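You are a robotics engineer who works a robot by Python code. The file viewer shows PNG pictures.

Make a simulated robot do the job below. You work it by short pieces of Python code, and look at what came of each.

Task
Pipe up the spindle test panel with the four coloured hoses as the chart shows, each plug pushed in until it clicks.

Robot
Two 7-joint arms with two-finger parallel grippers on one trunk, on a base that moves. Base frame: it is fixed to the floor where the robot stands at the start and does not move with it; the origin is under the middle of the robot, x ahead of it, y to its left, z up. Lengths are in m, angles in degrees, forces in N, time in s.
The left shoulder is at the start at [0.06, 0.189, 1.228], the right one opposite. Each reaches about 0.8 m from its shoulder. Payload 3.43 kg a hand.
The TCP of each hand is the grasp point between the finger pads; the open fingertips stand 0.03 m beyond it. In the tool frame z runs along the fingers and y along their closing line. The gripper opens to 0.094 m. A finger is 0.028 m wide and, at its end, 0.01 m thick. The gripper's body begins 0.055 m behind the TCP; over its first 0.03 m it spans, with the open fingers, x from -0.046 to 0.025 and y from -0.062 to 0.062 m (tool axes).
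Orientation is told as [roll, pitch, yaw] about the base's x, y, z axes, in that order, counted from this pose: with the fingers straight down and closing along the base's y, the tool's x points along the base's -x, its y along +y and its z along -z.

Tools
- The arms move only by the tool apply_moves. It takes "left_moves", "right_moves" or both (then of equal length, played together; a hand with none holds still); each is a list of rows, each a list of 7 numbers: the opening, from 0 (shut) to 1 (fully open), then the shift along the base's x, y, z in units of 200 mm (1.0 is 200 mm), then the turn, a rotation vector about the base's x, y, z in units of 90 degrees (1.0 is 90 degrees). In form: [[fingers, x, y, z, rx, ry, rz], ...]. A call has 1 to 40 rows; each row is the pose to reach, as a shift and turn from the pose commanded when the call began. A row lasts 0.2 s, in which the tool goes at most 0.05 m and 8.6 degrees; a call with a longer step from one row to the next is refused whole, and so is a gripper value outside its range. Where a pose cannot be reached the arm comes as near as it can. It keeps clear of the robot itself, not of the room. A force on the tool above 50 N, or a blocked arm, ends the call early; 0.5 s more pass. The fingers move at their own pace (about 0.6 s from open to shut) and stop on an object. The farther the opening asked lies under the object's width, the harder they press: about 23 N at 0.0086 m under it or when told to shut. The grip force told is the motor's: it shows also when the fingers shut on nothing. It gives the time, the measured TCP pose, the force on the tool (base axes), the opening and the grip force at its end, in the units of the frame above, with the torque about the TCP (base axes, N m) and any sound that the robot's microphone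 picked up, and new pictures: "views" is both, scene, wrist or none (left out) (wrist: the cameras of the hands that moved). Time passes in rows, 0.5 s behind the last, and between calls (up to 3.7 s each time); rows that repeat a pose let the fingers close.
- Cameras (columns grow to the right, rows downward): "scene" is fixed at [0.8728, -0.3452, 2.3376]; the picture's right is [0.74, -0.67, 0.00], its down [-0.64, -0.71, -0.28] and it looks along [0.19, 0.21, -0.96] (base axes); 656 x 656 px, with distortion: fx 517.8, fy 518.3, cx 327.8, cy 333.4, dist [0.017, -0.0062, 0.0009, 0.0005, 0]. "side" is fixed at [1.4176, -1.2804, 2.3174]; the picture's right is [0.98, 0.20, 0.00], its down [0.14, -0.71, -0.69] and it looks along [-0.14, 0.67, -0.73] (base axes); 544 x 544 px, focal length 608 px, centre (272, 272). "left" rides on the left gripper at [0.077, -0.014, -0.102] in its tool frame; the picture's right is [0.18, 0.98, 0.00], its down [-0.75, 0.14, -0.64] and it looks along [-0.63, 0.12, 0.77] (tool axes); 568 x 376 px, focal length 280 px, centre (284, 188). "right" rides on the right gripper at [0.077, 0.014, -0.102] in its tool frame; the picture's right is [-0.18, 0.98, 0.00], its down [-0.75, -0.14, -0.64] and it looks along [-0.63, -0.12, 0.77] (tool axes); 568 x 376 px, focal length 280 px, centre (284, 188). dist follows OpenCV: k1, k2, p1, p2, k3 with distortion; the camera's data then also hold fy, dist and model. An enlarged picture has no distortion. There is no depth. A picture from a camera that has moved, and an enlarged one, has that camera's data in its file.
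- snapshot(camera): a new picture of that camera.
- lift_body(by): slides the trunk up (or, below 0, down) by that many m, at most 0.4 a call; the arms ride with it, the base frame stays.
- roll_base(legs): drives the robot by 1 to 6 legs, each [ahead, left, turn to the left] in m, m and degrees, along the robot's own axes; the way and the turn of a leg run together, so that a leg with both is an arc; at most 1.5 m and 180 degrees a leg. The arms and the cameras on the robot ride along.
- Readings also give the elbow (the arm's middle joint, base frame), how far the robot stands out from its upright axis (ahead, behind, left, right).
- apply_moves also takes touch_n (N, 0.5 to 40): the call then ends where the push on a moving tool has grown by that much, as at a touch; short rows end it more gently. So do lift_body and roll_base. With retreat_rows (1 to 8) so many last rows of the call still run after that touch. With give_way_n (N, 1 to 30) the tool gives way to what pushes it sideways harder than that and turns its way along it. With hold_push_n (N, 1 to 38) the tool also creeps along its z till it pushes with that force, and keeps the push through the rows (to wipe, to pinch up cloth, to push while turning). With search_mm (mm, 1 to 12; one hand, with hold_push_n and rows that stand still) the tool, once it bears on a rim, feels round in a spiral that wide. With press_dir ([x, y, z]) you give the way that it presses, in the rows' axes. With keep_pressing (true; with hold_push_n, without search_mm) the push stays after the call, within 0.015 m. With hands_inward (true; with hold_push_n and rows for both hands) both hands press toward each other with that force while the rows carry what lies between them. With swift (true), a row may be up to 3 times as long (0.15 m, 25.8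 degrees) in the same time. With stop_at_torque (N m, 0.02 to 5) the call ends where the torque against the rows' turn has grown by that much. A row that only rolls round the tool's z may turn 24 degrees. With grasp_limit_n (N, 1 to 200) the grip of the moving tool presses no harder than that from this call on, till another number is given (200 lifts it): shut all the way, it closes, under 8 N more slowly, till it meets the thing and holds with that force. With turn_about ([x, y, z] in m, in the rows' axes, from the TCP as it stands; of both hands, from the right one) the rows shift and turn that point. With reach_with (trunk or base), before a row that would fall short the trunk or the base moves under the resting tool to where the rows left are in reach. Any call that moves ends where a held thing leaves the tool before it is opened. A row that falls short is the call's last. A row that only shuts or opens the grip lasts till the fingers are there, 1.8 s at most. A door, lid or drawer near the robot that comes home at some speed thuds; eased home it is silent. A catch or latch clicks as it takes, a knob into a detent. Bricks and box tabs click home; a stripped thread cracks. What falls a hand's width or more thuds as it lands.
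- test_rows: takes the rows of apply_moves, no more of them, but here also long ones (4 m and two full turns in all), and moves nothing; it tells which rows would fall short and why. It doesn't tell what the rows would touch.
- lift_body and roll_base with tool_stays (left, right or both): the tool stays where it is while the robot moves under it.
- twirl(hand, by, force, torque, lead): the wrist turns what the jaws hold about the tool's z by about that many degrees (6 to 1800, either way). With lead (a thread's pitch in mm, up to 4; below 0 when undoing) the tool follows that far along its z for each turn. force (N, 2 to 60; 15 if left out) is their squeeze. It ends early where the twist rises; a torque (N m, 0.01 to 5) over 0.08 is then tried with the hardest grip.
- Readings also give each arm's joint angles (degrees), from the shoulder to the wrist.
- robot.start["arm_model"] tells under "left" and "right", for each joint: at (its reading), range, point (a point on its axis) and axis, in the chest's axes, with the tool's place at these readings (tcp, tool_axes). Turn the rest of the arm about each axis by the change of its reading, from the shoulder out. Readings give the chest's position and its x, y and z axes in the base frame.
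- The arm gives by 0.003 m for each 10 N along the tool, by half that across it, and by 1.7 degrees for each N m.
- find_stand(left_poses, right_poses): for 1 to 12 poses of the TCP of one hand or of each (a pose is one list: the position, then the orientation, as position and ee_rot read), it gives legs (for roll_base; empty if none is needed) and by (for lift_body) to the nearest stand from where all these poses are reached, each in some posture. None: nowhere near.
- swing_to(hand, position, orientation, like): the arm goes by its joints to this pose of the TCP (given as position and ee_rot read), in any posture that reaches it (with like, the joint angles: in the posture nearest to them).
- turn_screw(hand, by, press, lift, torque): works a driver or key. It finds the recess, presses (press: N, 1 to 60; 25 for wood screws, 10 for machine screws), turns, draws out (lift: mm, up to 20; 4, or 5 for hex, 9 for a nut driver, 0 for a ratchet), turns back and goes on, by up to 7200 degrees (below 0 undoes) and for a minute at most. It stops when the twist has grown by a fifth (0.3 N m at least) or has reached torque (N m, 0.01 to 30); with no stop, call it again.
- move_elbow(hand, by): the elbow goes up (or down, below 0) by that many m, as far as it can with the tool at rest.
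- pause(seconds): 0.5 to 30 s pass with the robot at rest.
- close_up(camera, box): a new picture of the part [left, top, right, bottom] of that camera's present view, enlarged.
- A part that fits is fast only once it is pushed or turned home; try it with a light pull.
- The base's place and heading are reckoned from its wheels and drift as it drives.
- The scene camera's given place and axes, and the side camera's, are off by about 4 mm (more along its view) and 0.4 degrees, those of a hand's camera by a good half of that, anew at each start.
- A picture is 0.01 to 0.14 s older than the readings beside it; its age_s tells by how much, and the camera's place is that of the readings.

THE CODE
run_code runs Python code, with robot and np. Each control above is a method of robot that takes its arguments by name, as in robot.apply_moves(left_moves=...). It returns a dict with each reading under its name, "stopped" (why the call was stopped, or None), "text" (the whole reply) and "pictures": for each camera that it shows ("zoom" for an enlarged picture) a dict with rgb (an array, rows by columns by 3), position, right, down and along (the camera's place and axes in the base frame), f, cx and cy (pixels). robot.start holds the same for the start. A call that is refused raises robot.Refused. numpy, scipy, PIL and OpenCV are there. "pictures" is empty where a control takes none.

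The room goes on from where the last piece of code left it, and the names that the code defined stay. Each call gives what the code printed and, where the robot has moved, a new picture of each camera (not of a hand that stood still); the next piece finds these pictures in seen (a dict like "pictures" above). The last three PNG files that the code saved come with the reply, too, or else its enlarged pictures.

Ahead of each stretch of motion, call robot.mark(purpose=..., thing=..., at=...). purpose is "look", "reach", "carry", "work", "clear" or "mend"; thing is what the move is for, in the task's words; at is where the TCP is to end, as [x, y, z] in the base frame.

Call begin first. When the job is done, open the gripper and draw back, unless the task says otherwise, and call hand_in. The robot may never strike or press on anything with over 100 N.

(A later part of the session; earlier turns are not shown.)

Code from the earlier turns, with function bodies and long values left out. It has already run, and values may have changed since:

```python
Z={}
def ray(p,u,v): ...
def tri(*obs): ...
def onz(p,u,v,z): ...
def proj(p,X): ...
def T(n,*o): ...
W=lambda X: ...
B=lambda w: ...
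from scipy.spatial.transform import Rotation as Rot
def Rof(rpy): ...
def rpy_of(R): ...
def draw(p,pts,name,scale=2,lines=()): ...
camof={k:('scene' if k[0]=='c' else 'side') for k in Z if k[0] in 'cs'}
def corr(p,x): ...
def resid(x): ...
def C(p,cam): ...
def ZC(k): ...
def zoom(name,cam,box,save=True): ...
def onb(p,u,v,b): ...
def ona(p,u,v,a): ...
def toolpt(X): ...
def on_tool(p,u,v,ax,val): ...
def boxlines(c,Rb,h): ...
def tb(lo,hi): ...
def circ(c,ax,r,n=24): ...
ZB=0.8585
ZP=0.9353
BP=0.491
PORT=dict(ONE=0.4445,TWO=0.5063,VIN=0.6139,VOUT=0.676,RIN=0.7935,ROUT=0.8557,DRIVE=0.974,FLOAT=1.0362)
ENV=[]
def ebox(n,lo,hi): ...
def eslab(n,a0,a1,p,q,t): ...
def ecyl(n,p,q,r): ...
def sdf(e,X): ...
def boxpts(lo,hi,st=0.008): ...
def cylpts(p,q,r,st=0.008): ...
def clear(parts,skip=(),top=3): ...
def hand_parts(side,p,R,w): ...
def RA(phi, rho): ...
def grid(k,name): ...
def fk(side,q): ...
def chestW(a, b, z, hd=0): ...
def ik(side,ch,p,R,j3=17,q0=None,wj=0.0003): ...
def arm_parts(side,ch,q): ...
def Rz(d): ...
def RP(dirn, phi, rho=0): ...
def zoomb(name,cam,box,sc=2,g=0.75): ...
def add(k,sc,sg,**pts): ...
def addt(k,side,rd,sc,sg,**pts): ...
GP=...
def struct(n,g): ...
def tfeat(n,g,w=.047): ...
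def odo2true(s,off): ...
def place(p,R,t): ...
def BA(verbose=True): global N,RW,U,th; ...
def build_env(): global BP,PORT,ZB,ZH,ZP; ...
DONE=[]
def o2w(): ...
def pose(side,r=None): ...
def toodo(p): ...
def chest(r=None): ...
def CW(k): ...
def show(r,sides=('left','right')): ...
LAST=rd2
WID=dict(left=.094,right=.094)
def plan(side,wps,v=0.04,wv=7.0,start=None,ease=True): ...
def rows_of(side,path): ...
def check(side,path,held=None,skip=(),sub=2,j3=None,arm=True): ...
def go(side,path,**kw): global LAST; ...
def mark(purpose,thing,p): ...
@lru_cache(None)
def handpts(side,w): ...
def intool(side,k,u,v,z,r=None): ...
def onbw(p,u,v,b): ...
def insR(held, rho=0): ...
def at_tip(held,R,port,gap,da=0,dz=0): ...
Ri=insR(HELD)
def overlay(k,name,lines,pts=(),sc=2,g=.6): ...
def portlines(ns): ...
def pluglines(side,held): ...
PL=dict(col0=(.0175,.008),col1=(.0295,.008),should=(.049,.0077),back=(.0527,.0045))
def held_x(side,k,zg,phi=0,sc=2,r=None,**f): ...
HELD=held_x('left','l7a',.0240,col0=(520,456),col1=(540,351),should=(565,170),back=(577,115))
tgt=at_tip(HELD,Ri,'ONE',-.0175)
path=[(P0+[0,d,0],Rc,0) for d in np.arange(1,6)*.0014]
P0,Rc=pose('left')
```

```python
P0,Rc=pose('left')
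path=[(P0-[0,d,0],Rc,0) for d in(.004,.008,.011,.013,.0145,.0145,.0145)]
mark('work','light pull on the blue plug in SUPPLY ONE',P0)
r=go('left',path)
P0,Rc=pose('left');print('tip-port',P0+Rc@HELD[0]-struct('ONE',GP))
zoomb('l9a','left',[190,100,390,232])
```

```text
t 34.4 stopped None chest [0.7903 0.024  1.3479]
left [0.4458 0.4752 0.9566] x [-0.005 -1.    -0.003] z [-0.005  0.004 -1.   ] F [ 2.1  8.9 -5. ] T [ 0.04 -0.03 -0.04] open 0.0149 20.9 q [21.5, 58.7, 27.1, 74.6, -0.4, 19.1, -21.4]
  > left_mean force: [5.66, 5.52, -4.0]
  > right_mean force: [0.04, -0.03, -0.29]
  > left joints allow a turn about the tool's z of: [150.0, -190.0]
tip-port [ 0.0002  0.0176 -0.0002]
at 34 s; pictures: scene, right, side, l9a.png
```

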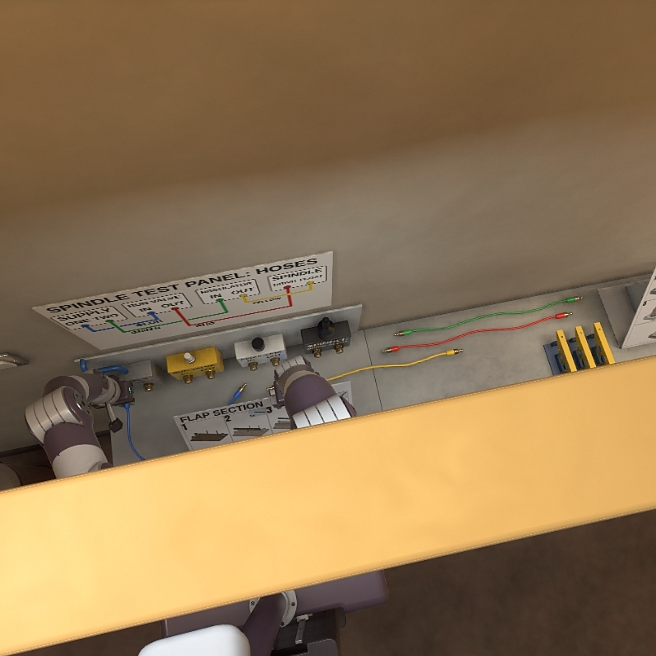

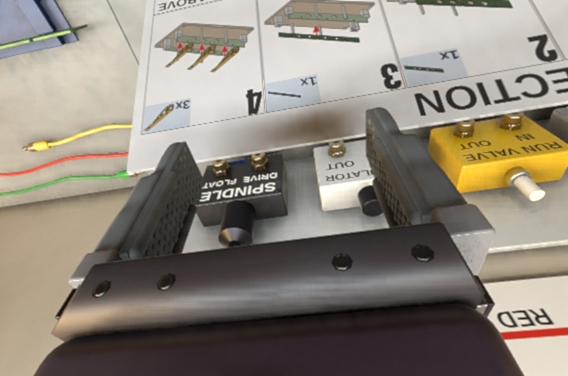

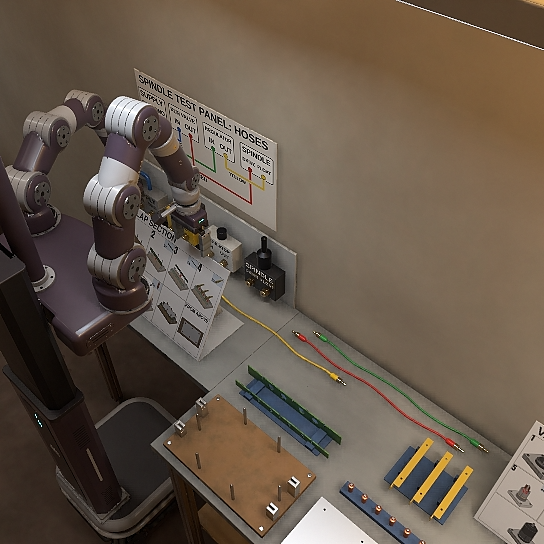

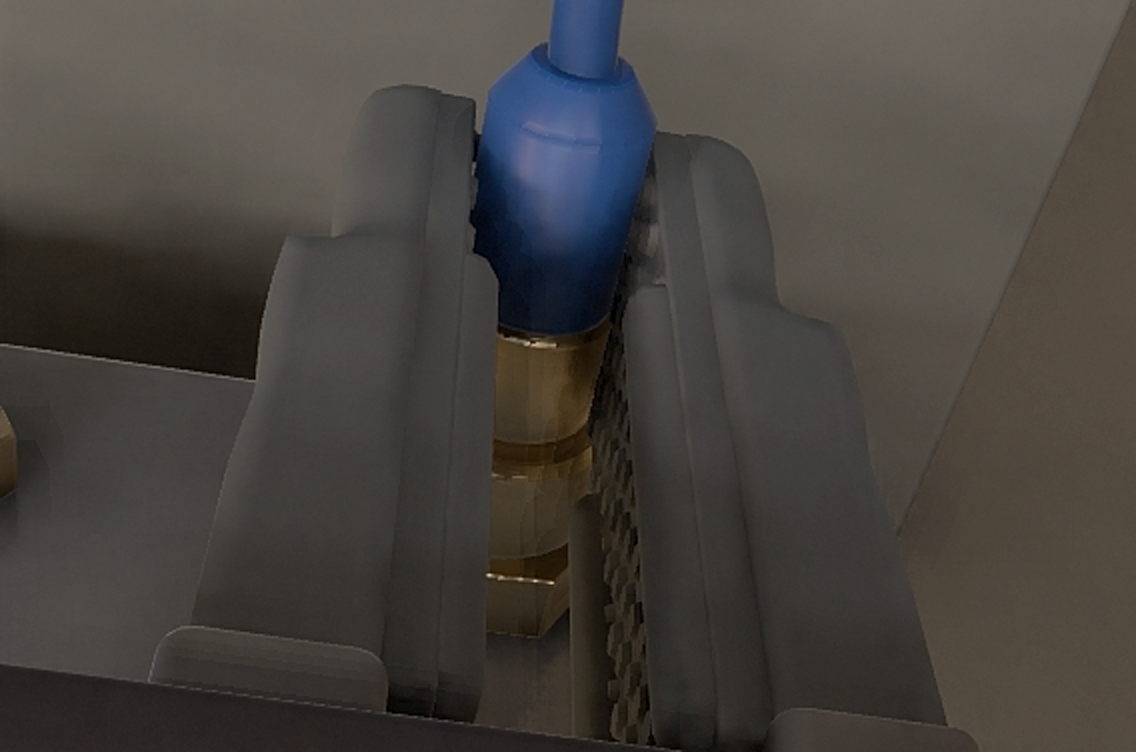

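```python
DONE.append('ONE');build_env()
zoomb('c10','scene',[215,370,265,420],sc=1.5)
def best_ins(side,port,phis=(0,2,4,6),rhos=(-25,-20,-15,-10,-5,0,5,10,15,20,25),tipx=.035,n=5):
    res=[]
    for phi in phis:
        for rho in rhos:
            R=RA(phi,rho);cs=[]
            for gap in(-.018,.004):
                g=np.array([PORT[port],BP-gap-tipx,ZP]);p=g-R@[0,0,.024]
                cs+=clear(hand_parts(side,p,R,.016),skip=(('fing','port_'+port),('fing','plug_'+port)))
            cs.sort();res.append((cs[0][0],phi,rho,cs[:2]))
    res.sort(reverse=True)
    for x in res[:n]:print(side,port,x)
    return res
_=best_ins('left','VIN',n=10)
```

```text
left VIN (9.5, 0, -20, [(9.5, 'box', 'blk_val'), (13.4, 'body', 'blk_sup')])
left VIN (9.2, 0, -25, [(9.2, 'box', 'blk_val'), (13.4, 'body', 'blk_sup')])
left VIN (8.1, 4, -10, [(8.1, 'body', 'blk_val'), (8.3, 'box', 'blk_val')])
left VIN (7.9, 4, -5, [(7.9, 'cam', 'sign'), (8.4, 'body', 'blk_val')])
left VIN (7.9, 2, -20, [(7.9, 'box', 'blk_val'), (10.2, 'body', 'blk_sup')])
left VIN (7.7, 2, -25, [(7.7, 'box', 'blk_val'), (9.9, 'body', 'blk_sup')])
left VIN (7.6, 2, -15, [(7.6, 'cam', 'sign'), (8.7, 'box', 'blk_val')])
left VIN (7.0, 4, -15, [(7.0, 'box', 'blk_val'), (8.0, 'body', 'blk_val')])
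left VIN (6.8, 2, -10, [(6.8, 'cam', 'sign'), (10.0, 'box', 'blk_val')])
left VIN (6.3, 4, -20, [(6.3, 'box', 'blk_val'), (6.9, 'body', 'blk_sup')])
at 34 s; pictures: c10.png
```

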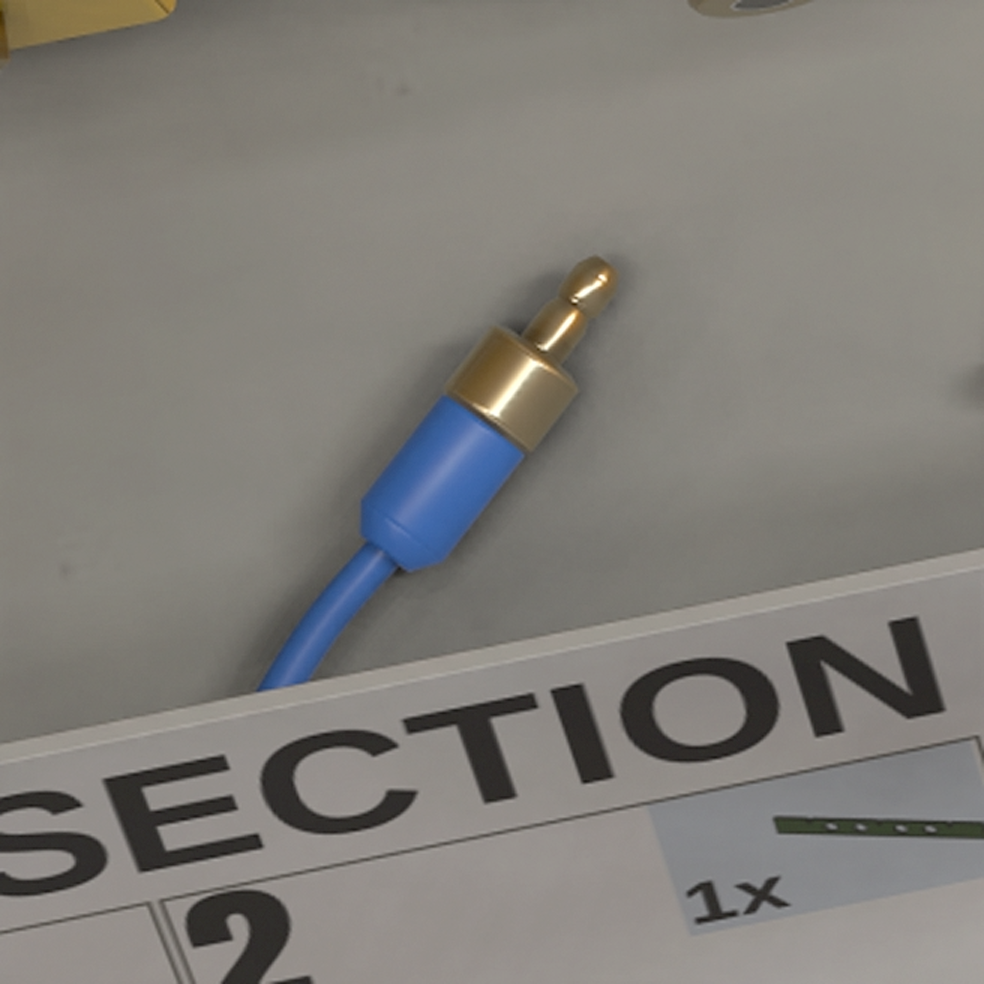

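```python
def plug_from(k,tip,back,sc,z=None):
    z=ZH if z is None else z
    t=onz(CW(k),tip[0]/sc,tip[1]/sc,z);b=onz(CW(k),back[0]/sc,back[1]/sc,z);d=t-b;L=np.linalg.norm(d);d/=L
    g=(t+b)/2+d*(.0527/2-.035)
    ang=np.degrees(np.arctan2(d[1],d[0]));print('tip',t,'back',b,'L',round(L,4),'dir',round(ang,1),'grip',g);return g,ang
gB,angB=plug_from('c10',(603,258),(381,556),1.5)
def pick_pose(g,ang,phi,rho=0,w=.03,gap=.0012):
    R=RP(ang,phi,rho)
    tips=np.array([[sx*.014,sy*(w/2+.008),.03] for sx in(-1,1) for sy in(-1,1)])@R.T
    z=ZB+gap-tips[:,2].min();zg=(g[2]-z)/R[2,2];return g-R[:,2]*zg,R,zg
ch=chest()
for dang in(0,-10,-20):
  for phi in(0,2,4,6):
    p,R,zg=pick_pose(gB,angB+dang,phi,0,.032);q,e=ik('left',ch,p,R,29,np.array([-15,65,29,75,0,10,-30.]));ap,gam=arm_parts('left',ch,q)
    print(dang,phi,round(zg,4),q.round(),round(gam),clear({**ap,**hand_parts('left',p,R,.032)},skip=(('fing','bench'),),top=4))
```

```text
tip [0.7596 0.4732 0.8659] back [0.7214 0.4366 0.8659] L 0.0529 dir 43.7 grip [0.7342 0.4489 0.8659]
0 0 0.0232 [-20.  68.  29.  71.  -0.  12. -26.] 78 [(4.0, 'cam', 'strut'), (4.5, 'fing', 'plate'), (14.1, 'body', 'blk_val'), (14.1, 'fing', 'strut')]
0 2 0.0237 [-20.  69.  29.  69.  -4.  15. -23.] 76 [(4.3, 'fing', 'plate'), (5.2, 'cam', 'strut'), (14.0, 'fing', 'strut'), (14.1, 'body', 'blk_val')]
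0 4 0.0242 [-21.  69.  29.  66.  -6.  19. -20.] 75 [(4.2, 'fing', 'plate'), (8.7, 'cam', 'strut'), (12.5, 'box', 'blk_reg'), (14.0, 'body', 'blk_val')]
0 6 0.0246 [-21.  70.  29.  64.  -7.  22. -19.] 73 [(4.3, 'fing', 'plate'), (9.6, 'box', 'blk_reg'), (13.2, 'cam', 'strut'), (14.0, 'body', 'blk_val')]
-10 0 0.0232 [-20.  68.  29.  71.  -0.  12. -36.] 78 [(3.5, 'fing', 'plate'), (13.2, 'fing', 'strut'), (14.0, 'body', 'port_VOUT'), (15.9, 'body', 'strut')]
-10 2 0.0237 [-21.  69.  29.  69.  -5.  15. -31.] 77 [(3.4, 'fing', 'plate'), (13.1, 'fing', 'strut'), (14.5, 'body', 'port_VOUT'), (17.6, 'body', 'blk_val')]
-10 4 0.0242 [-21.  69.  29.  67.  -8.  18. -28.] 75 [(3.3, 'fing', 'plate'), (13.2, 'fing', 'strut'), (15.1, 'body', 'port_VOUT'), (17.7, 'body', 'blk_val')]
-10 6 0.0246 [-22.  70.  29.  65.  -9.  22. -26.] 74 [(3.5, 'fing', 'plate'), (13.3, 'fing', 'strut'), (14.9, 'box', 'port_RIN'), (15.5, 'body', 'port_VOUT')]
-20 0 0.0232 [-20.  68.  29.  71.  -0.  12. -46.] 78 [(3.5, 'fing', 'plate'), (10.7, 'body', 'port_VOUT'), (13.1, 'fing', 'strut'), (15.7, 'body', 'strut')]
-20 2 0.0237 [-21.  69.  29.  69.  -6.  15. -40.] 77 [(3.4, 'fing', 'plate'), (12.2, 'body', 'port_VOUT'), (13.1, 'fing', 'strut'), (17.2, 'body', 'strut')]
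-20 4 0.0242 [-22.  69.  29.  67. -10.  17. -36.] 76 [(3.4, 'fing', 'plate'), (13.2, 'fing', 'strut'), (14.2, 'body', 'port_VOUT'), (16.6, 'box', 'port_RIN')]
-20 6 0.0246 [-22.  70.  29.  66. -12.  20. -32.] 74 [(3.5, 'fing', 'plate'), (13.1, 'body', 'blk_reg'), (13.4, 'fing', 'strut'), (13.5, 'box', 'port_RIN')]
at 34 s; pictures: none, as the robot has not moved
```

```python
def rows_of(side,path,base=None):
    p0,Rs=base or pose(side);A=o2w()[0]
    return [[float(np.clip(w/.094,0,1)),*map(float,A.T@(p-p0)/.2),*map(float,A.T@Rot.from_matrix(R@Rs.T).as_rotvec()/(np.pi/2))] for p,R,w in path]
def go(side,path,base=None,**kw):
    global LAST
    r=robot.apply_moves(**{side+'_moves':rows_of(side,path,base)},**kw);LAST=r;WID[side]=path[-1][2];show(r,(side,));return r
cmd=(np.array([.4453,.4710,.9573]),RA(0,0))
pB,RB,zgB=pick_pose(gB,angB-8,4,0,.032)
WID['left']=.032
path=[(cmd[0]+[0,.002,0],cmd[1],.032),(cmd[0]+[0,.002,0],cmd[1],.032)]
path+=plan('left',[([.450,.456,1.0],RA(0,0),.032),([.55,.450,1.02],RP(45,2),.032),([.68,.449,.995],RP(30,4),.032),(pB+[-.003,-.001,.06],RP(32,4),.032),(pB+[0,0,.035],RB,.032)],start=(cmd[0]+[0,.002,0],cmd[1]),v=.035)
check('left',path,skip=(('fing','plug_ONE'),('fing','port_ONE')));print(robot.test_rows(left_moves=rows_of('left',path,cmd))['text'])
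```

```text
18 rows; end q [-21.  64.  27.  74.  -7.  18. -26.] gamma 75 [(4.5, 0, 'box', 'pipe2'), (5.9, 13, 'cam', 'sign'), (11.2, 0, 'box', 'pipe'), (13.9, 0, 'flange', 'pipe2'), (14.3, 0, 'body', 'blk_sup'), (14.5, 0, 'fing', 'hex_ONE'), (16.1, 0, 'box', 'blk_sup'), (16.5, 16, 'body', 'blk_val'), (17.6, 17, 'box', 'blk_reg')]
every row is in reach
at 34 s; pictures: scene, side
```

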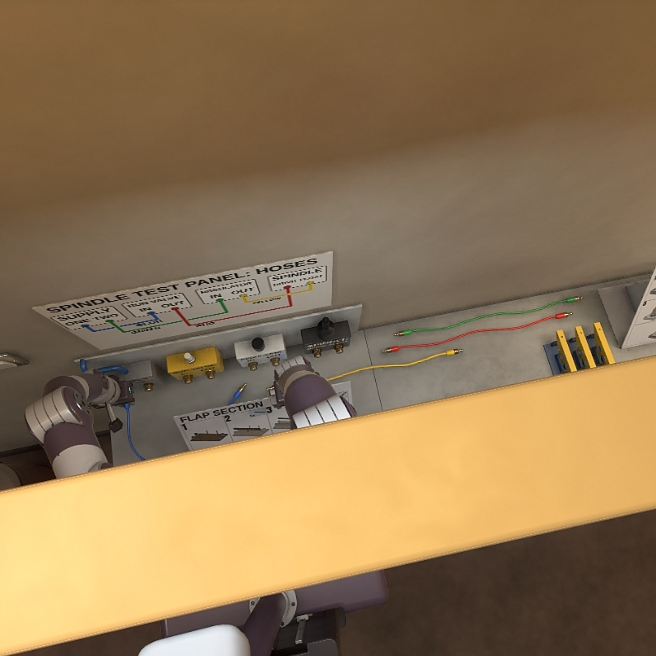

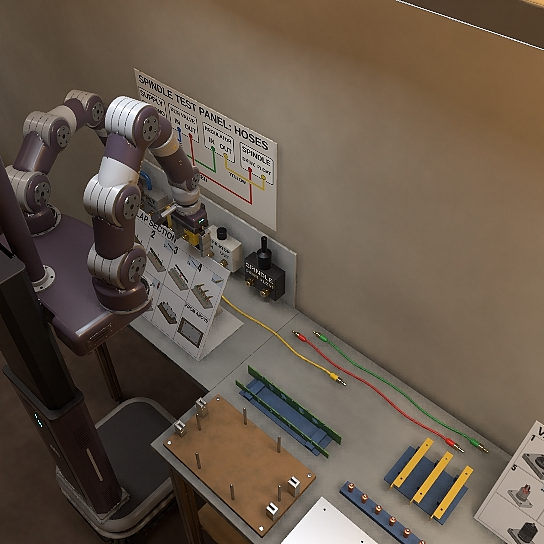

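```python
path=[(cmd[0]+[0,.002,0],cmd[1],.032),(cmd[0]+[0,.002,0],cmd[1],.032)]
path+=plan('left',[([.452,.456,1.0],RP(82,0),.032),([.52,.452,1.015],RP(42,2),.032),([.585,.453,1.005],RP(20,4),.032)],start=(cmd[0]+[0,.002,0],cmd[1]),v=.035)
check('left',path,skip=(('fing','plug_ONE'),('fing','port_ONE')))
mark('clear','blue plug in SUPPLY ONE',[.585,.453,1.005])
r=go('left',path,cmd)
Z['L10']=seen['left'];camof['L10']='left'
ln=[]
for e in ENV:
    if e[0] in('sign','strut','plate'):ln+=[(a,b) for a,b in boxlines(e[2],e[3],e[4])]
def cliplines(k,ln):
    p=CW(k);out=[]
    for a,b in ln:
        q=[a+(b-a)*t for t in np.linspace(0,1,21)]
        out+=[(u,v) for u,v in zip(q[:-1],q[1:]) if min((u-p['position'])@p['along'],(v-p['position'])@p['along'])>.02]
    return out
overlay('L10','o1',cliplines('L10',ln)+portlines(['VIN','VOUT','RIN']))
zoomb('c11','scene',[100,360,170,430],sc=1.2)
```

```text
14 rows; end q [  0.  47.  27.  92. -15.  15. -56.] gamma 76 [(4.5, 0, 'box', 'pipe2'), (11.2, 0, 'box', 'pipe'), (13.9, 0, 'flange', 'pipe2'), (14.3, 0, 'body', 'blk_sup'), (14.5, 0, 'fing', 'hex_ONE'), (16.1, 0, 'box', 'blk_sup')]
t 38.2 stopped None chest [0.7906 0.0222 1.3471]
left [0.584  0.4538 1.0067] x [-0.937 -0.341  0.071] z [-0.067 -0.024 -0.997] F [ 0.3  0.2 -1. ] T [ 0.02  0.02 -0.02] open 0.0319 0.1 q [0.4, 44.5, 31.9, 89.0, -14.0, 16.3, -57.2]
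  > left joints allow a turn about the tool's z of: [120.0, -230.0]
at 38 s; pictures: scene, left, side, o1.png, c11.png
```

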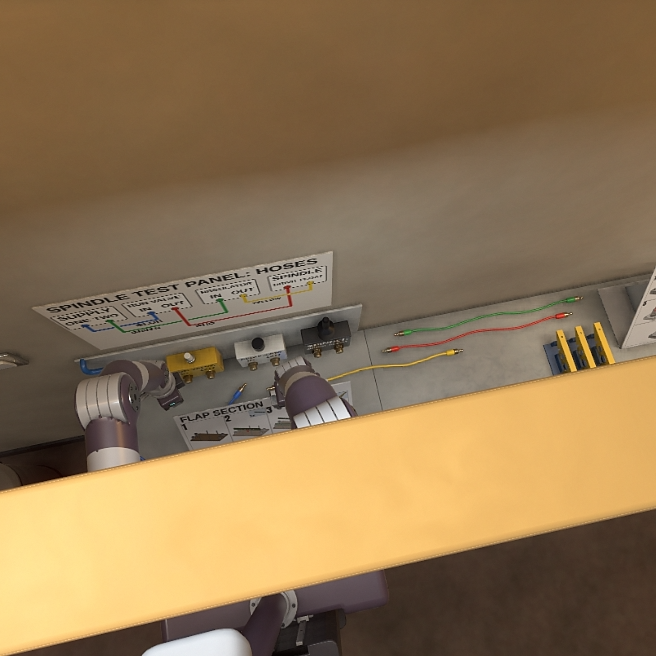

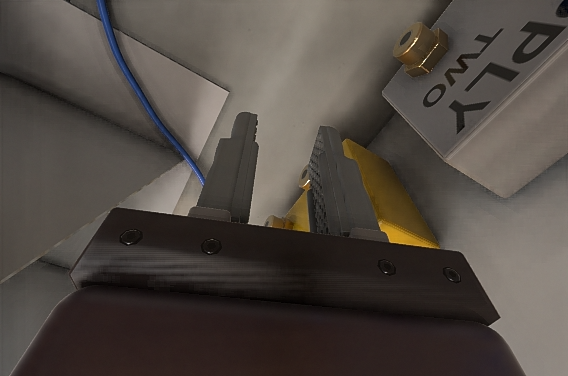

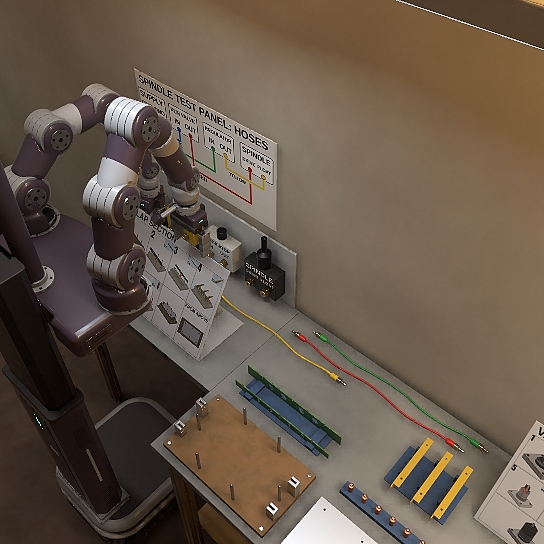

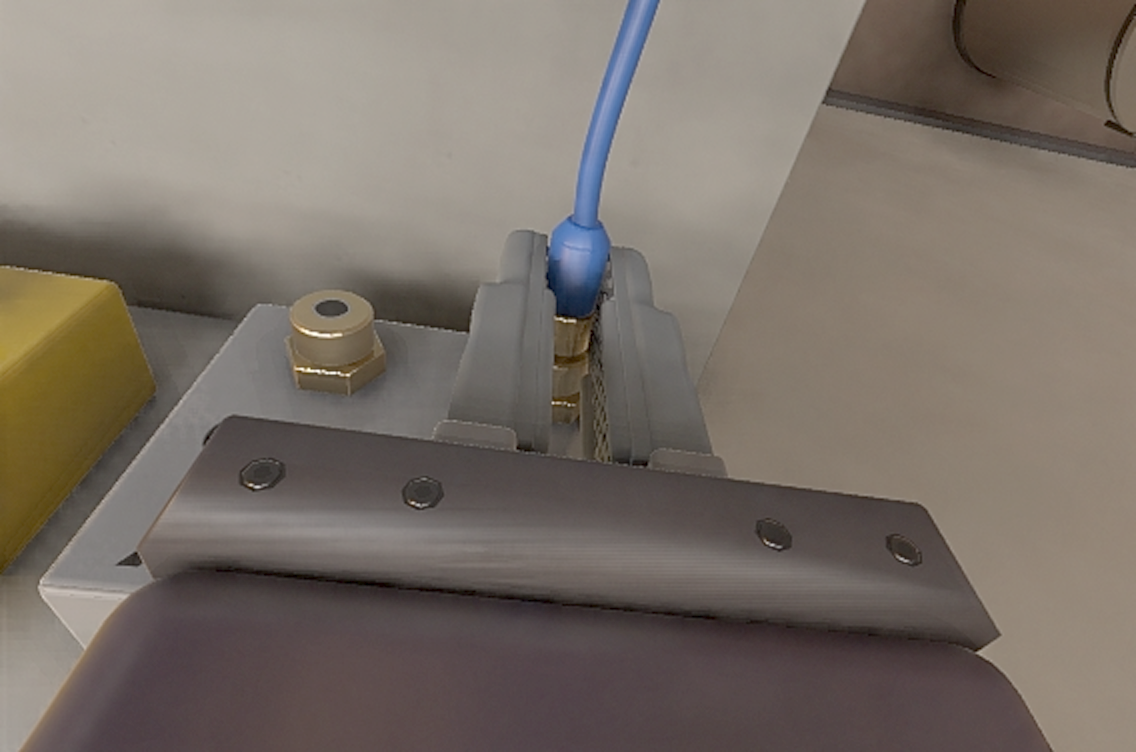

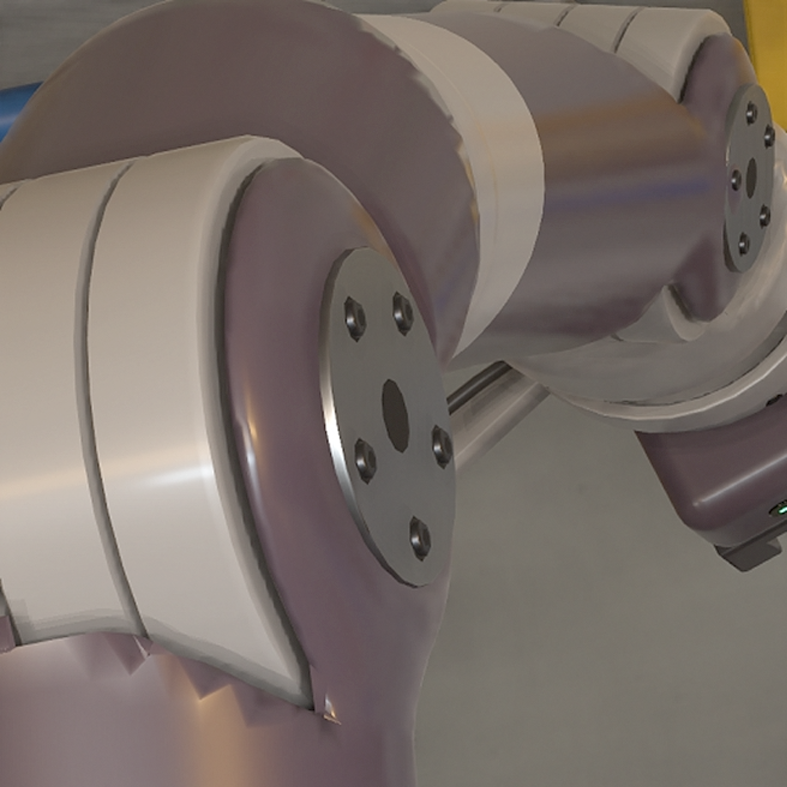

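```python
Z['L10']=seen['left']
overlay('L10','o1',cliplines('L10',ln)+portlines(['VIN','VOUT','TWO']),g=.45)
zoomb('l10a','left',[0,40,300,300],g=.4)
```

```text
at 38 s; pictures: o1.png, l10a.png
```

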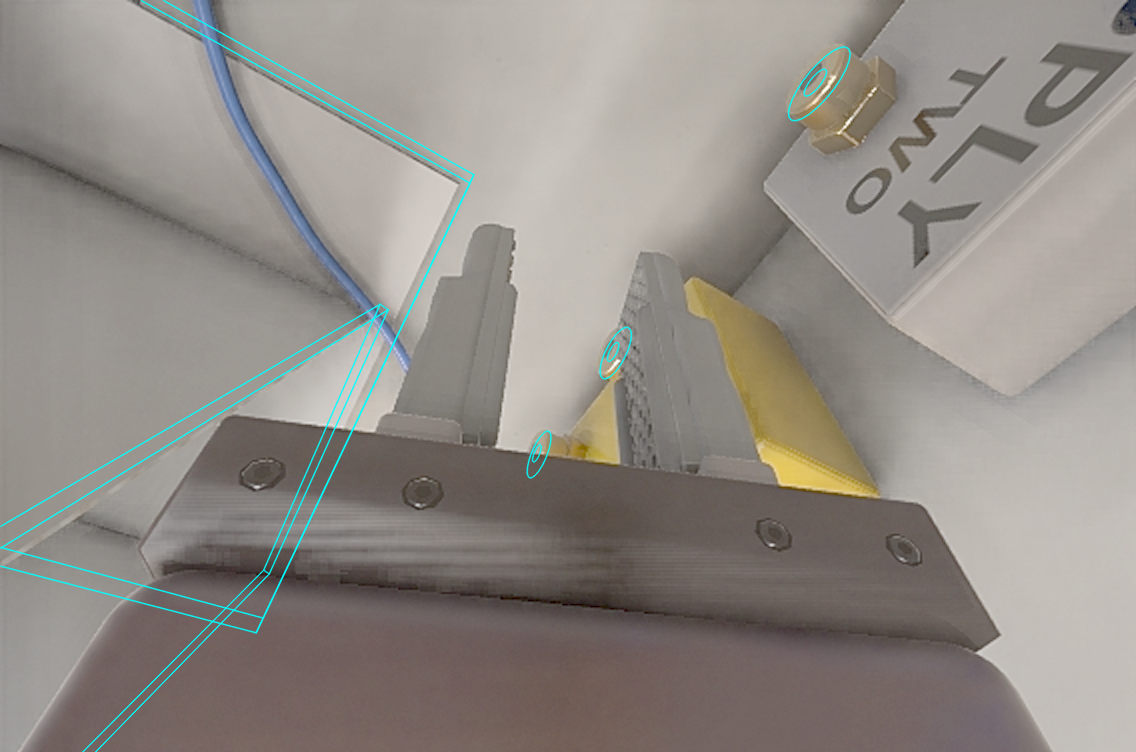

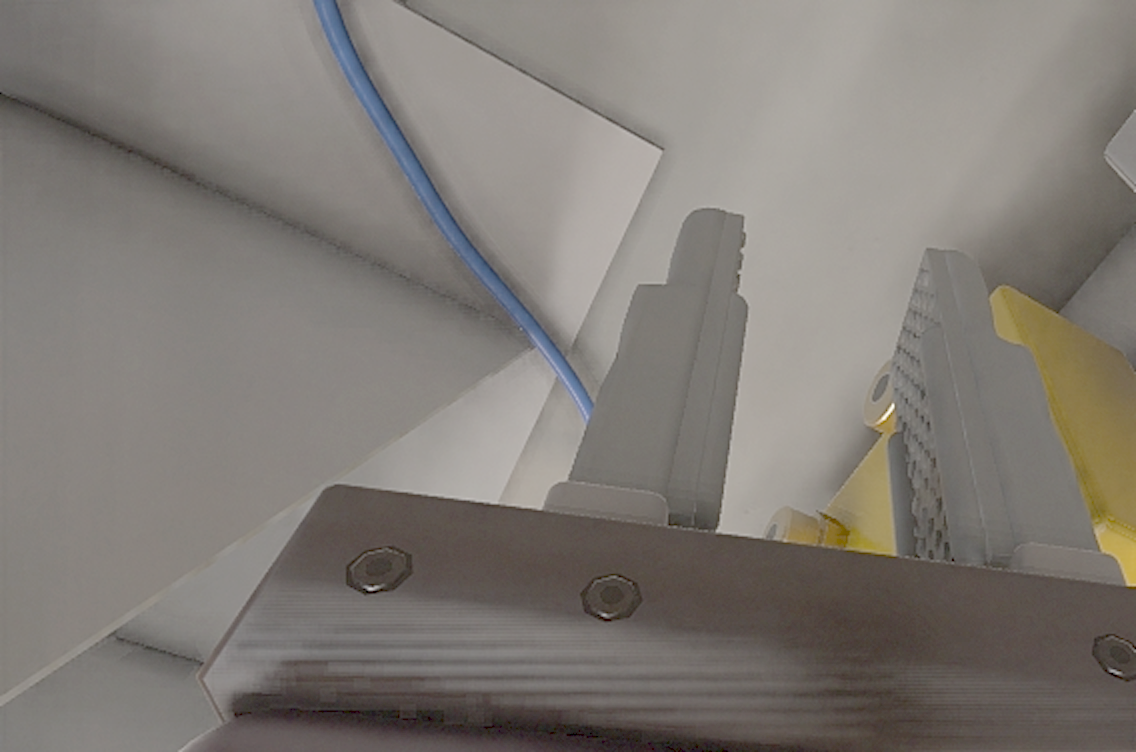

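```python
_be=build_env
def build_env():
    _be();ENV[:]=[e for e in ENV if e[0] not in('strut','plate')]
    for a0 in(.692,.941):
        for bb in(.404,.39,.37,.35,.33,.31,.29,.27):eslab('gusset',a0,a0+.008,(bb,ZB),(.338,1.063),.008 if bb<.4 else .005)
    ebox('plate',[.611,.226,ZB-.01],[1.032,.4145,ZB+.003])
build_env()
path=plan('left',[([.68,.455,.985],RP(22,4),.032),(pB+[-.004,.001,.065],RP(30,4),.032),(pB+[0,0,.035],RB,.032)],v=.03)
check('left',path)
mark('reach','blue hose, second plug',pB)
r=go('left',path)
zoomb('l11a','left',[180,30,400,176])
p=CW('l11a');d=Rz(angB)[:,0];print(proj(p,gB+.035*d)*2,proj(p,gB-.0177*d)*2)
```

```text
8 rows; end q [-21.  61.  32.  70.  -6.  20. -27.] gamma 74 [(12.1, 3, 'fing', 'port_VOUT'), (16.1, 5, 'body', 'blk_val'), (16.3, 2, 'body', 'btn'), (17.6, 7, 'box', 'blk_reg')]
t 40.2 stopped None chest [0.791  0.0216 1.3471]
left [0.7367 0.4484 0.9236] x [-0.81  -0.582  0.07 ] z [-0.06  -0.036 -0.998] F [-0.1 -0.5 -0.3] T [ 0.02  0.02 -0.01] open 0.0319 0.0 q [-21.6, 62.0, 30.6, 71.9, -7.3, 18.9, -26.0]
  > left joints allow a turn about the tool's z of: [140.0, -200.0]
[538.3849 722.583 ] [557.2914 334.3075]
at 40 s; pictures: scene, left, side, l11a.png
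```

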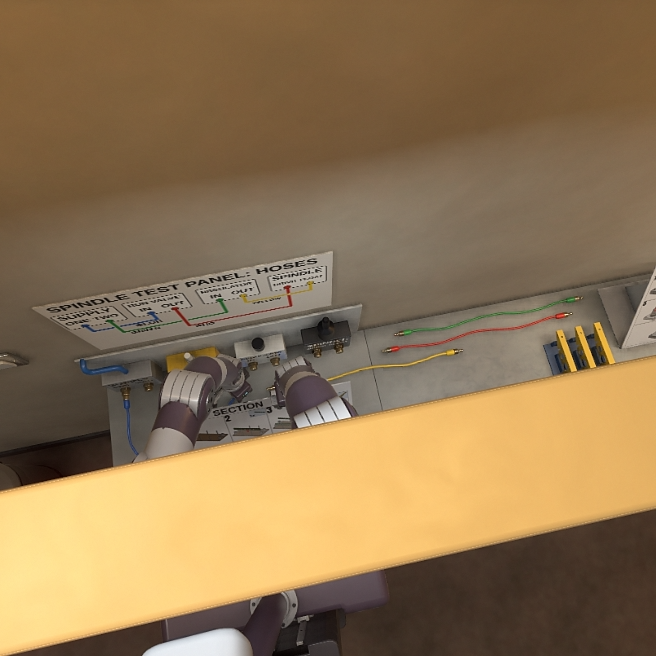

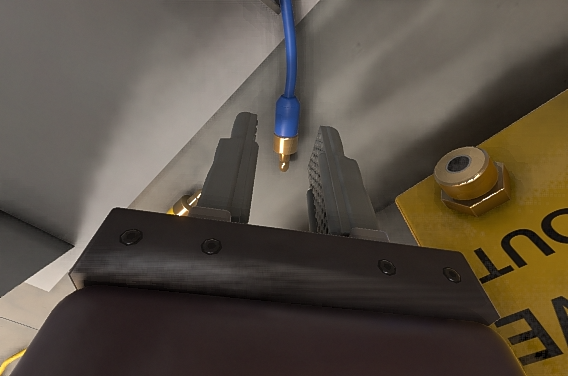

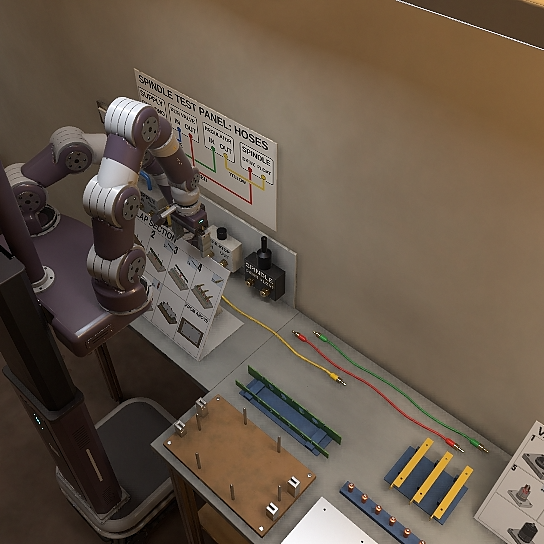

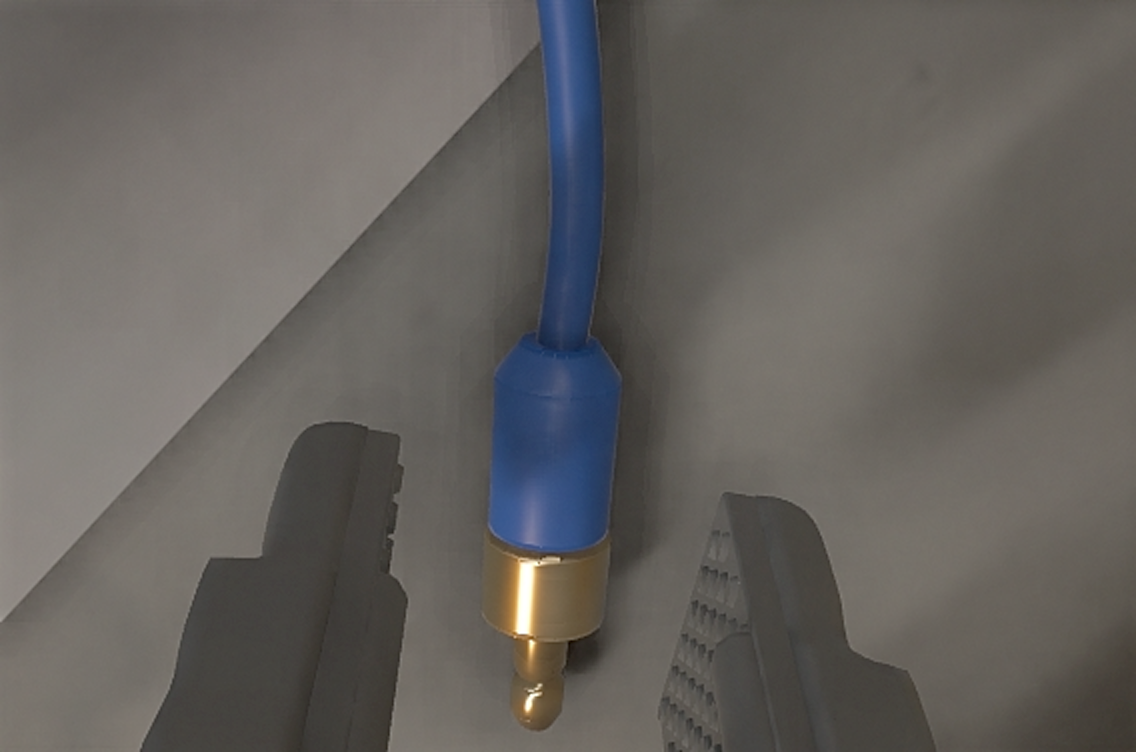

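```python
gB,angB2=plug_from('l11a',(535,727),(562,342),2)
pB,RB,zgB=pick_pose(gB,angB-8,4,0,.032)
def descend_close(side,p,R,w):
    path=plan(side,[(p,R,w)],v=.012)
    check(side,path,skip=(('fing','bench'),('fing','bench2')))
    r=go(side,path,touch_n=5)
    if r['stopped']:return r
    p0,Rc=pose(side)
    return go(side,[(p0,Rc,x) for x in(max(.018,w-.012),.014,0,0)])
r=descend_close('left',pB,RB,.032)
zoomb('l12a','left',[190,100,390,232])
```

```text
tip [0.7603 0.4733 0.8659] back [0.7217 0.4377 0.8659] L 0.0526 dir 42.6 grip [0.7346 0.4496 0.8659]
5 rows; end q [-21.  69.  31.  65.  -7.  19. -27.] gamma 74 [(5.6, 4, 'fing', 'plate'), (15.4, 4, 'body', 'port_VOUT'), (16.2, 4, 'box', 'blk_reg'), (16.7, 4, 'body', 'blk_val'), (17.6, 4, 'box', 'port_RIN'), (19.3, 4, 'cam', 'gusset')]
t 41.9 stopped None chest [0.7909 0.0216 1.3472]
left [0.7342 0.4506 0.8898] x [-0.812 -0.579  0.066] z [-0.051 -0.043 -0.998] F [ 1.6 -0.7  0.8] T [ 0.03 -0.01  0.  ] open 0.0316 0.1 q [-20.9, 68.7, 29.3, 66.7, -5.9, 18.5, -28.1]
  > left joints allow a turn about the tool's z of: [140.0, -200.0]
t 43.2 stopped None chest [0.7909 0.0213 1.3471]
left [0.7343 0.4511 0.8897] x [-0.81  -0.582  0.068] z [-0.053 -0.043 -0.998] F [0.3 0.6 3.8] T [0.04 0.   0.03] open 0.0145 21.1 q [-20.9, 68.8, 29.3, 66.6, -6.1, 18.5, -27.8]
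  > left_mean force: [-0.67, 0.38, 2.61]
  > right_mean force: [0.03, -0.05, 0.04]
  > left joints allow a turn about the tool's z of: [140.0, -200.0]
at 43 s; pictures: scene, left, side, l12a.png
```

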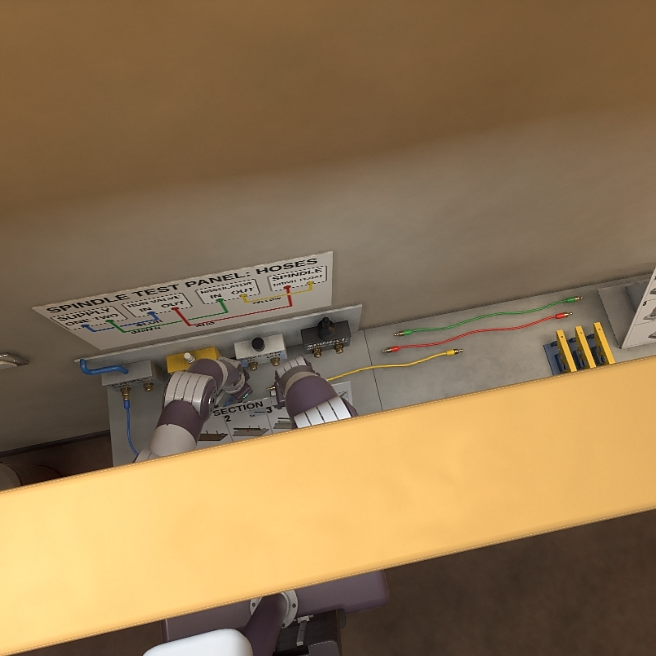

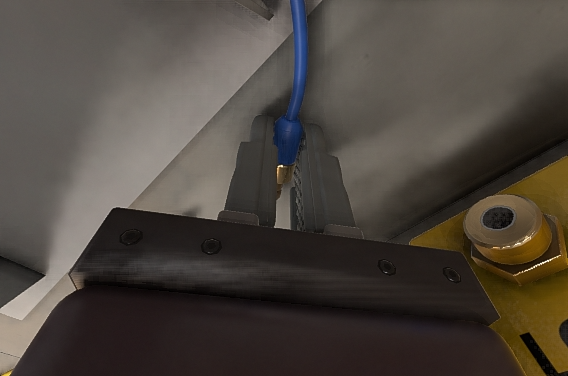

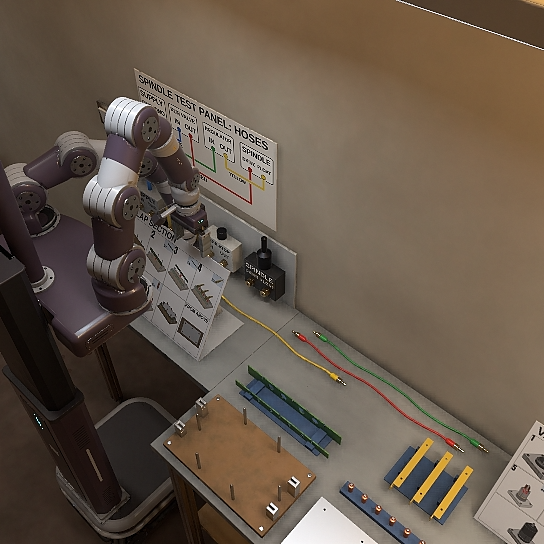

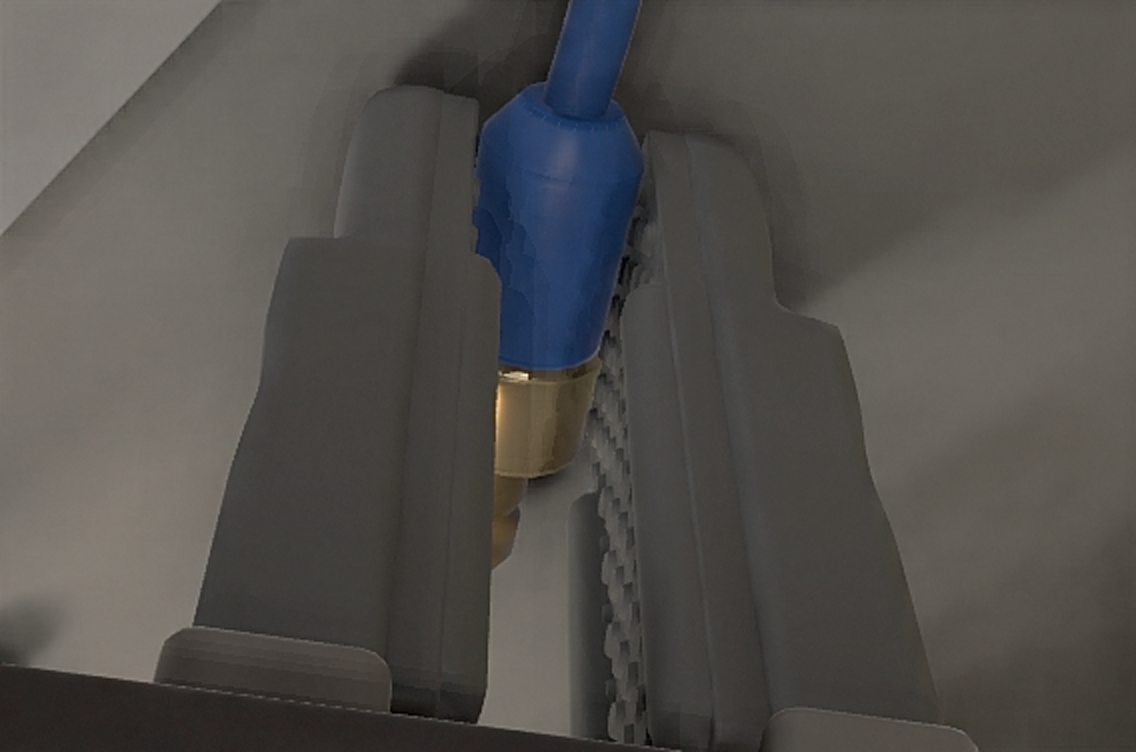

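```python
Z['L12']=seen['left'];camof['L12']='left';print(proj(CW('L12'),struct('VOUT',GP)))
def grip_geom(side,k,**f):
    P0,Rc=pose(side);phi=np.degrees(np.arcsin(Rc[2,0]));zg=(ZH-P0[2])/Rc[2,2];h=held_x(side,k,zg,phi,**f);print('phi',phi,'zg',zg,h);return h
HELD=grip_geom('left','l12a',col0=(520,477),col1=(538,369),should=(563,184),back=(574,130))
Ri=insR(HELD,-10);print(Ri@HELD[1]);phi=np.degrees(np.arctan2(-HELD[1][2],-HELD[1][0]))
pre=at_tip(HELD,Ri,'VIN',.005);P0,Rc=pose('left')
path=plan('left',[(P0+[-.006,0,.03],Rc,0),([.675,.447,.953],RP(48,phi,-2),0),([.625,.450,.957],RP(74,phi,-8),0),(pre,Ri,0)],v=.025)
check('left',path,HELD,skip=(('fing','bench'),('plug','bench')));print(robot.test_rows(left_moves=rows_of('left',path))['text'])
```

```text
[500.6426 215.8343]
col0 [-0.0189  0.0008  0.0146] 0.037
col1 [-0.0066  0.0003  0.0154] 0.0367
should [ 0.0117 -0.0009  0.017 ] 0.0378
back [ 0.0151 -0.0006  0.0204] 0.0378
phi 3.9000000000000017 zg 0.023876085879431654 (array([-0.0372,  0.    ,  0.0213]), array([-0.9977,  0.    , -0.068 ]))
[ 0.  1. -0.]
12 rows; end q [  4.  56.  29.  82.  30.  20. -33.] gamma 78 [(4.8, 9, 'plug', 'port_VIN'), (5.1, 2, 'body', 'blk_val'), (6.6, 10, 'cam', 'sign'), (10.7, 6, 'plug', 'port_VOUT'), (11.6, 7, 'box', 'blk_val'), (13.9, 0, 'fing', 'plate'), (15.5, 0, 'box', 'blk_reg'), (15.9, 6, 'box', 'btn0'), (16.3, 3, 'fing', 'port_VOUT')]
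every row is in reach
at 43 s; pictures: scene, side
```

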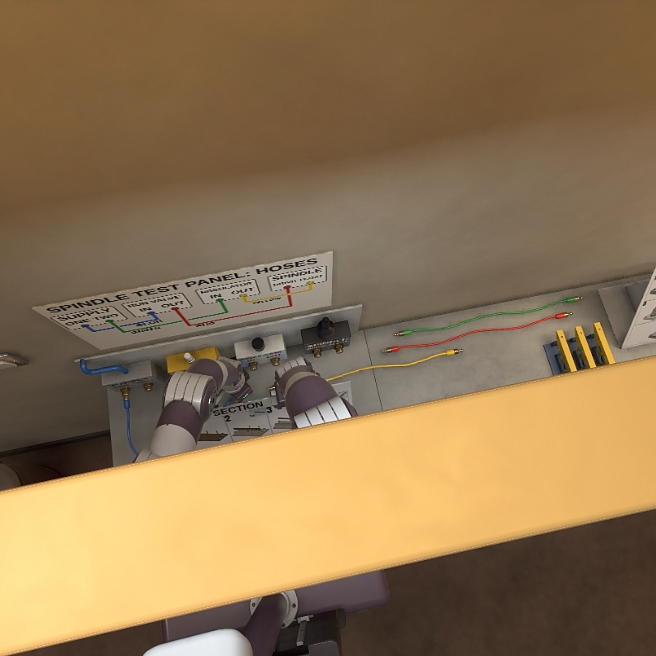

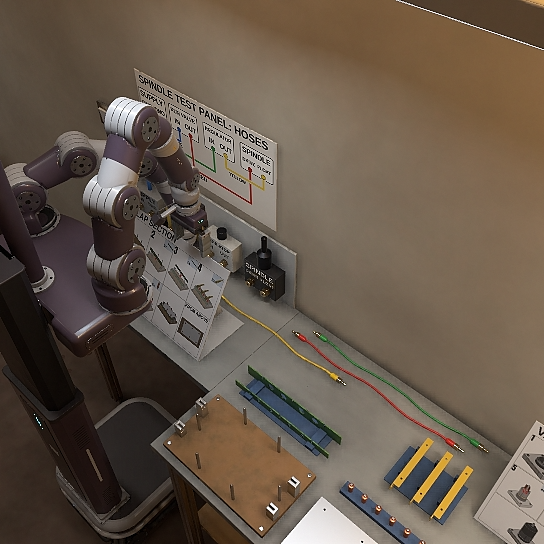

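```python
path=plan('left',[(P0+[-.003,-.005,.035],Rc,0),([.68,.444,.957],RP(46,phi,-2),0),([.625,.448,.957],RP(74,phi,-8),0),(pre,Ri,0)],v=.025)
check('left',path,HELD,skip=(('fing','bench'),('plug','bench')))
mark('carry','blue hose plug to RUN VALVE IN',pre)
r=go('left',path)
def pluglines(side,held):
    P0,Rc=pose(side);t=P0+Rc@held[0];ax=Rc@held[1];ln=circ(t-.004*ax,ax,.0036)
    for s,rad in PL.values():ln+=circ(t-s*ax,ax,rad)
    return ln
def look_port(side,k,port,others=(),box=None):
    box=box or ([130,105,370,264] if side=='left' else [190,105,430,264])
    zoomb(k,side,box,g=.6);overlay(k,'o1',portlines([port,*others])+pluglines(side,HELD))
    P0,Rc=pose(side);print('tip-port',P0+Rc@HELD[0]-struct(port,GP),'axis',Rc@HELD[1],{n:(proj(CW(k),struct(n,GP))*2).round() for n in(port,*others)})
look_port('left','l13a','VIN',['VOUT'])
```

```text
12 rows; end q [  4.  56.  29.  82.  30.  20. -33.] gamma 78 [(5.0, 11, 'plug', 'port_VIN'), (5.8, 8, 'cam', 'sign'), (10.8, 2, 'body', 'blk_val'), (12.9, 8, 'box', 'blk_val'), (13.1, 0, 'fing', 'plate'), (13.1, 6, 'plug', 'port_VOUT'), (16.5, 0, 'box', 'blk_reg'), (17.3, 0, 'body', 'port_VOUT'), (17.4, 11, 'plug', 'hex_VIN')]
t 45.9 stopped None chest [0.7903 0.022  1.3476]
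left [0.6123 0.4492 0.9564] x [-0.016 -0.997  0.071] z [ 0.174 -0.073 -0.982] F [0.1 0.1 0.2] T [0.   0.01 0.  ] open 0.0145 21.6 q [3.8, 53.0, 34.9, 78.5, 28.9, 20.7, -32.1]
  > left joints allow a turn about the tool's z of: [150.0, -210.0]
tip-port [ 0.001  -0.0053 -0.0001] axis [ 0.0038  1.     -0.0045] {'VIN': array([681., 495.]), 'VOUT': array([228., 380.])}
at 46 s; pictures: scene, left, side, l13a.png, o1.png
```

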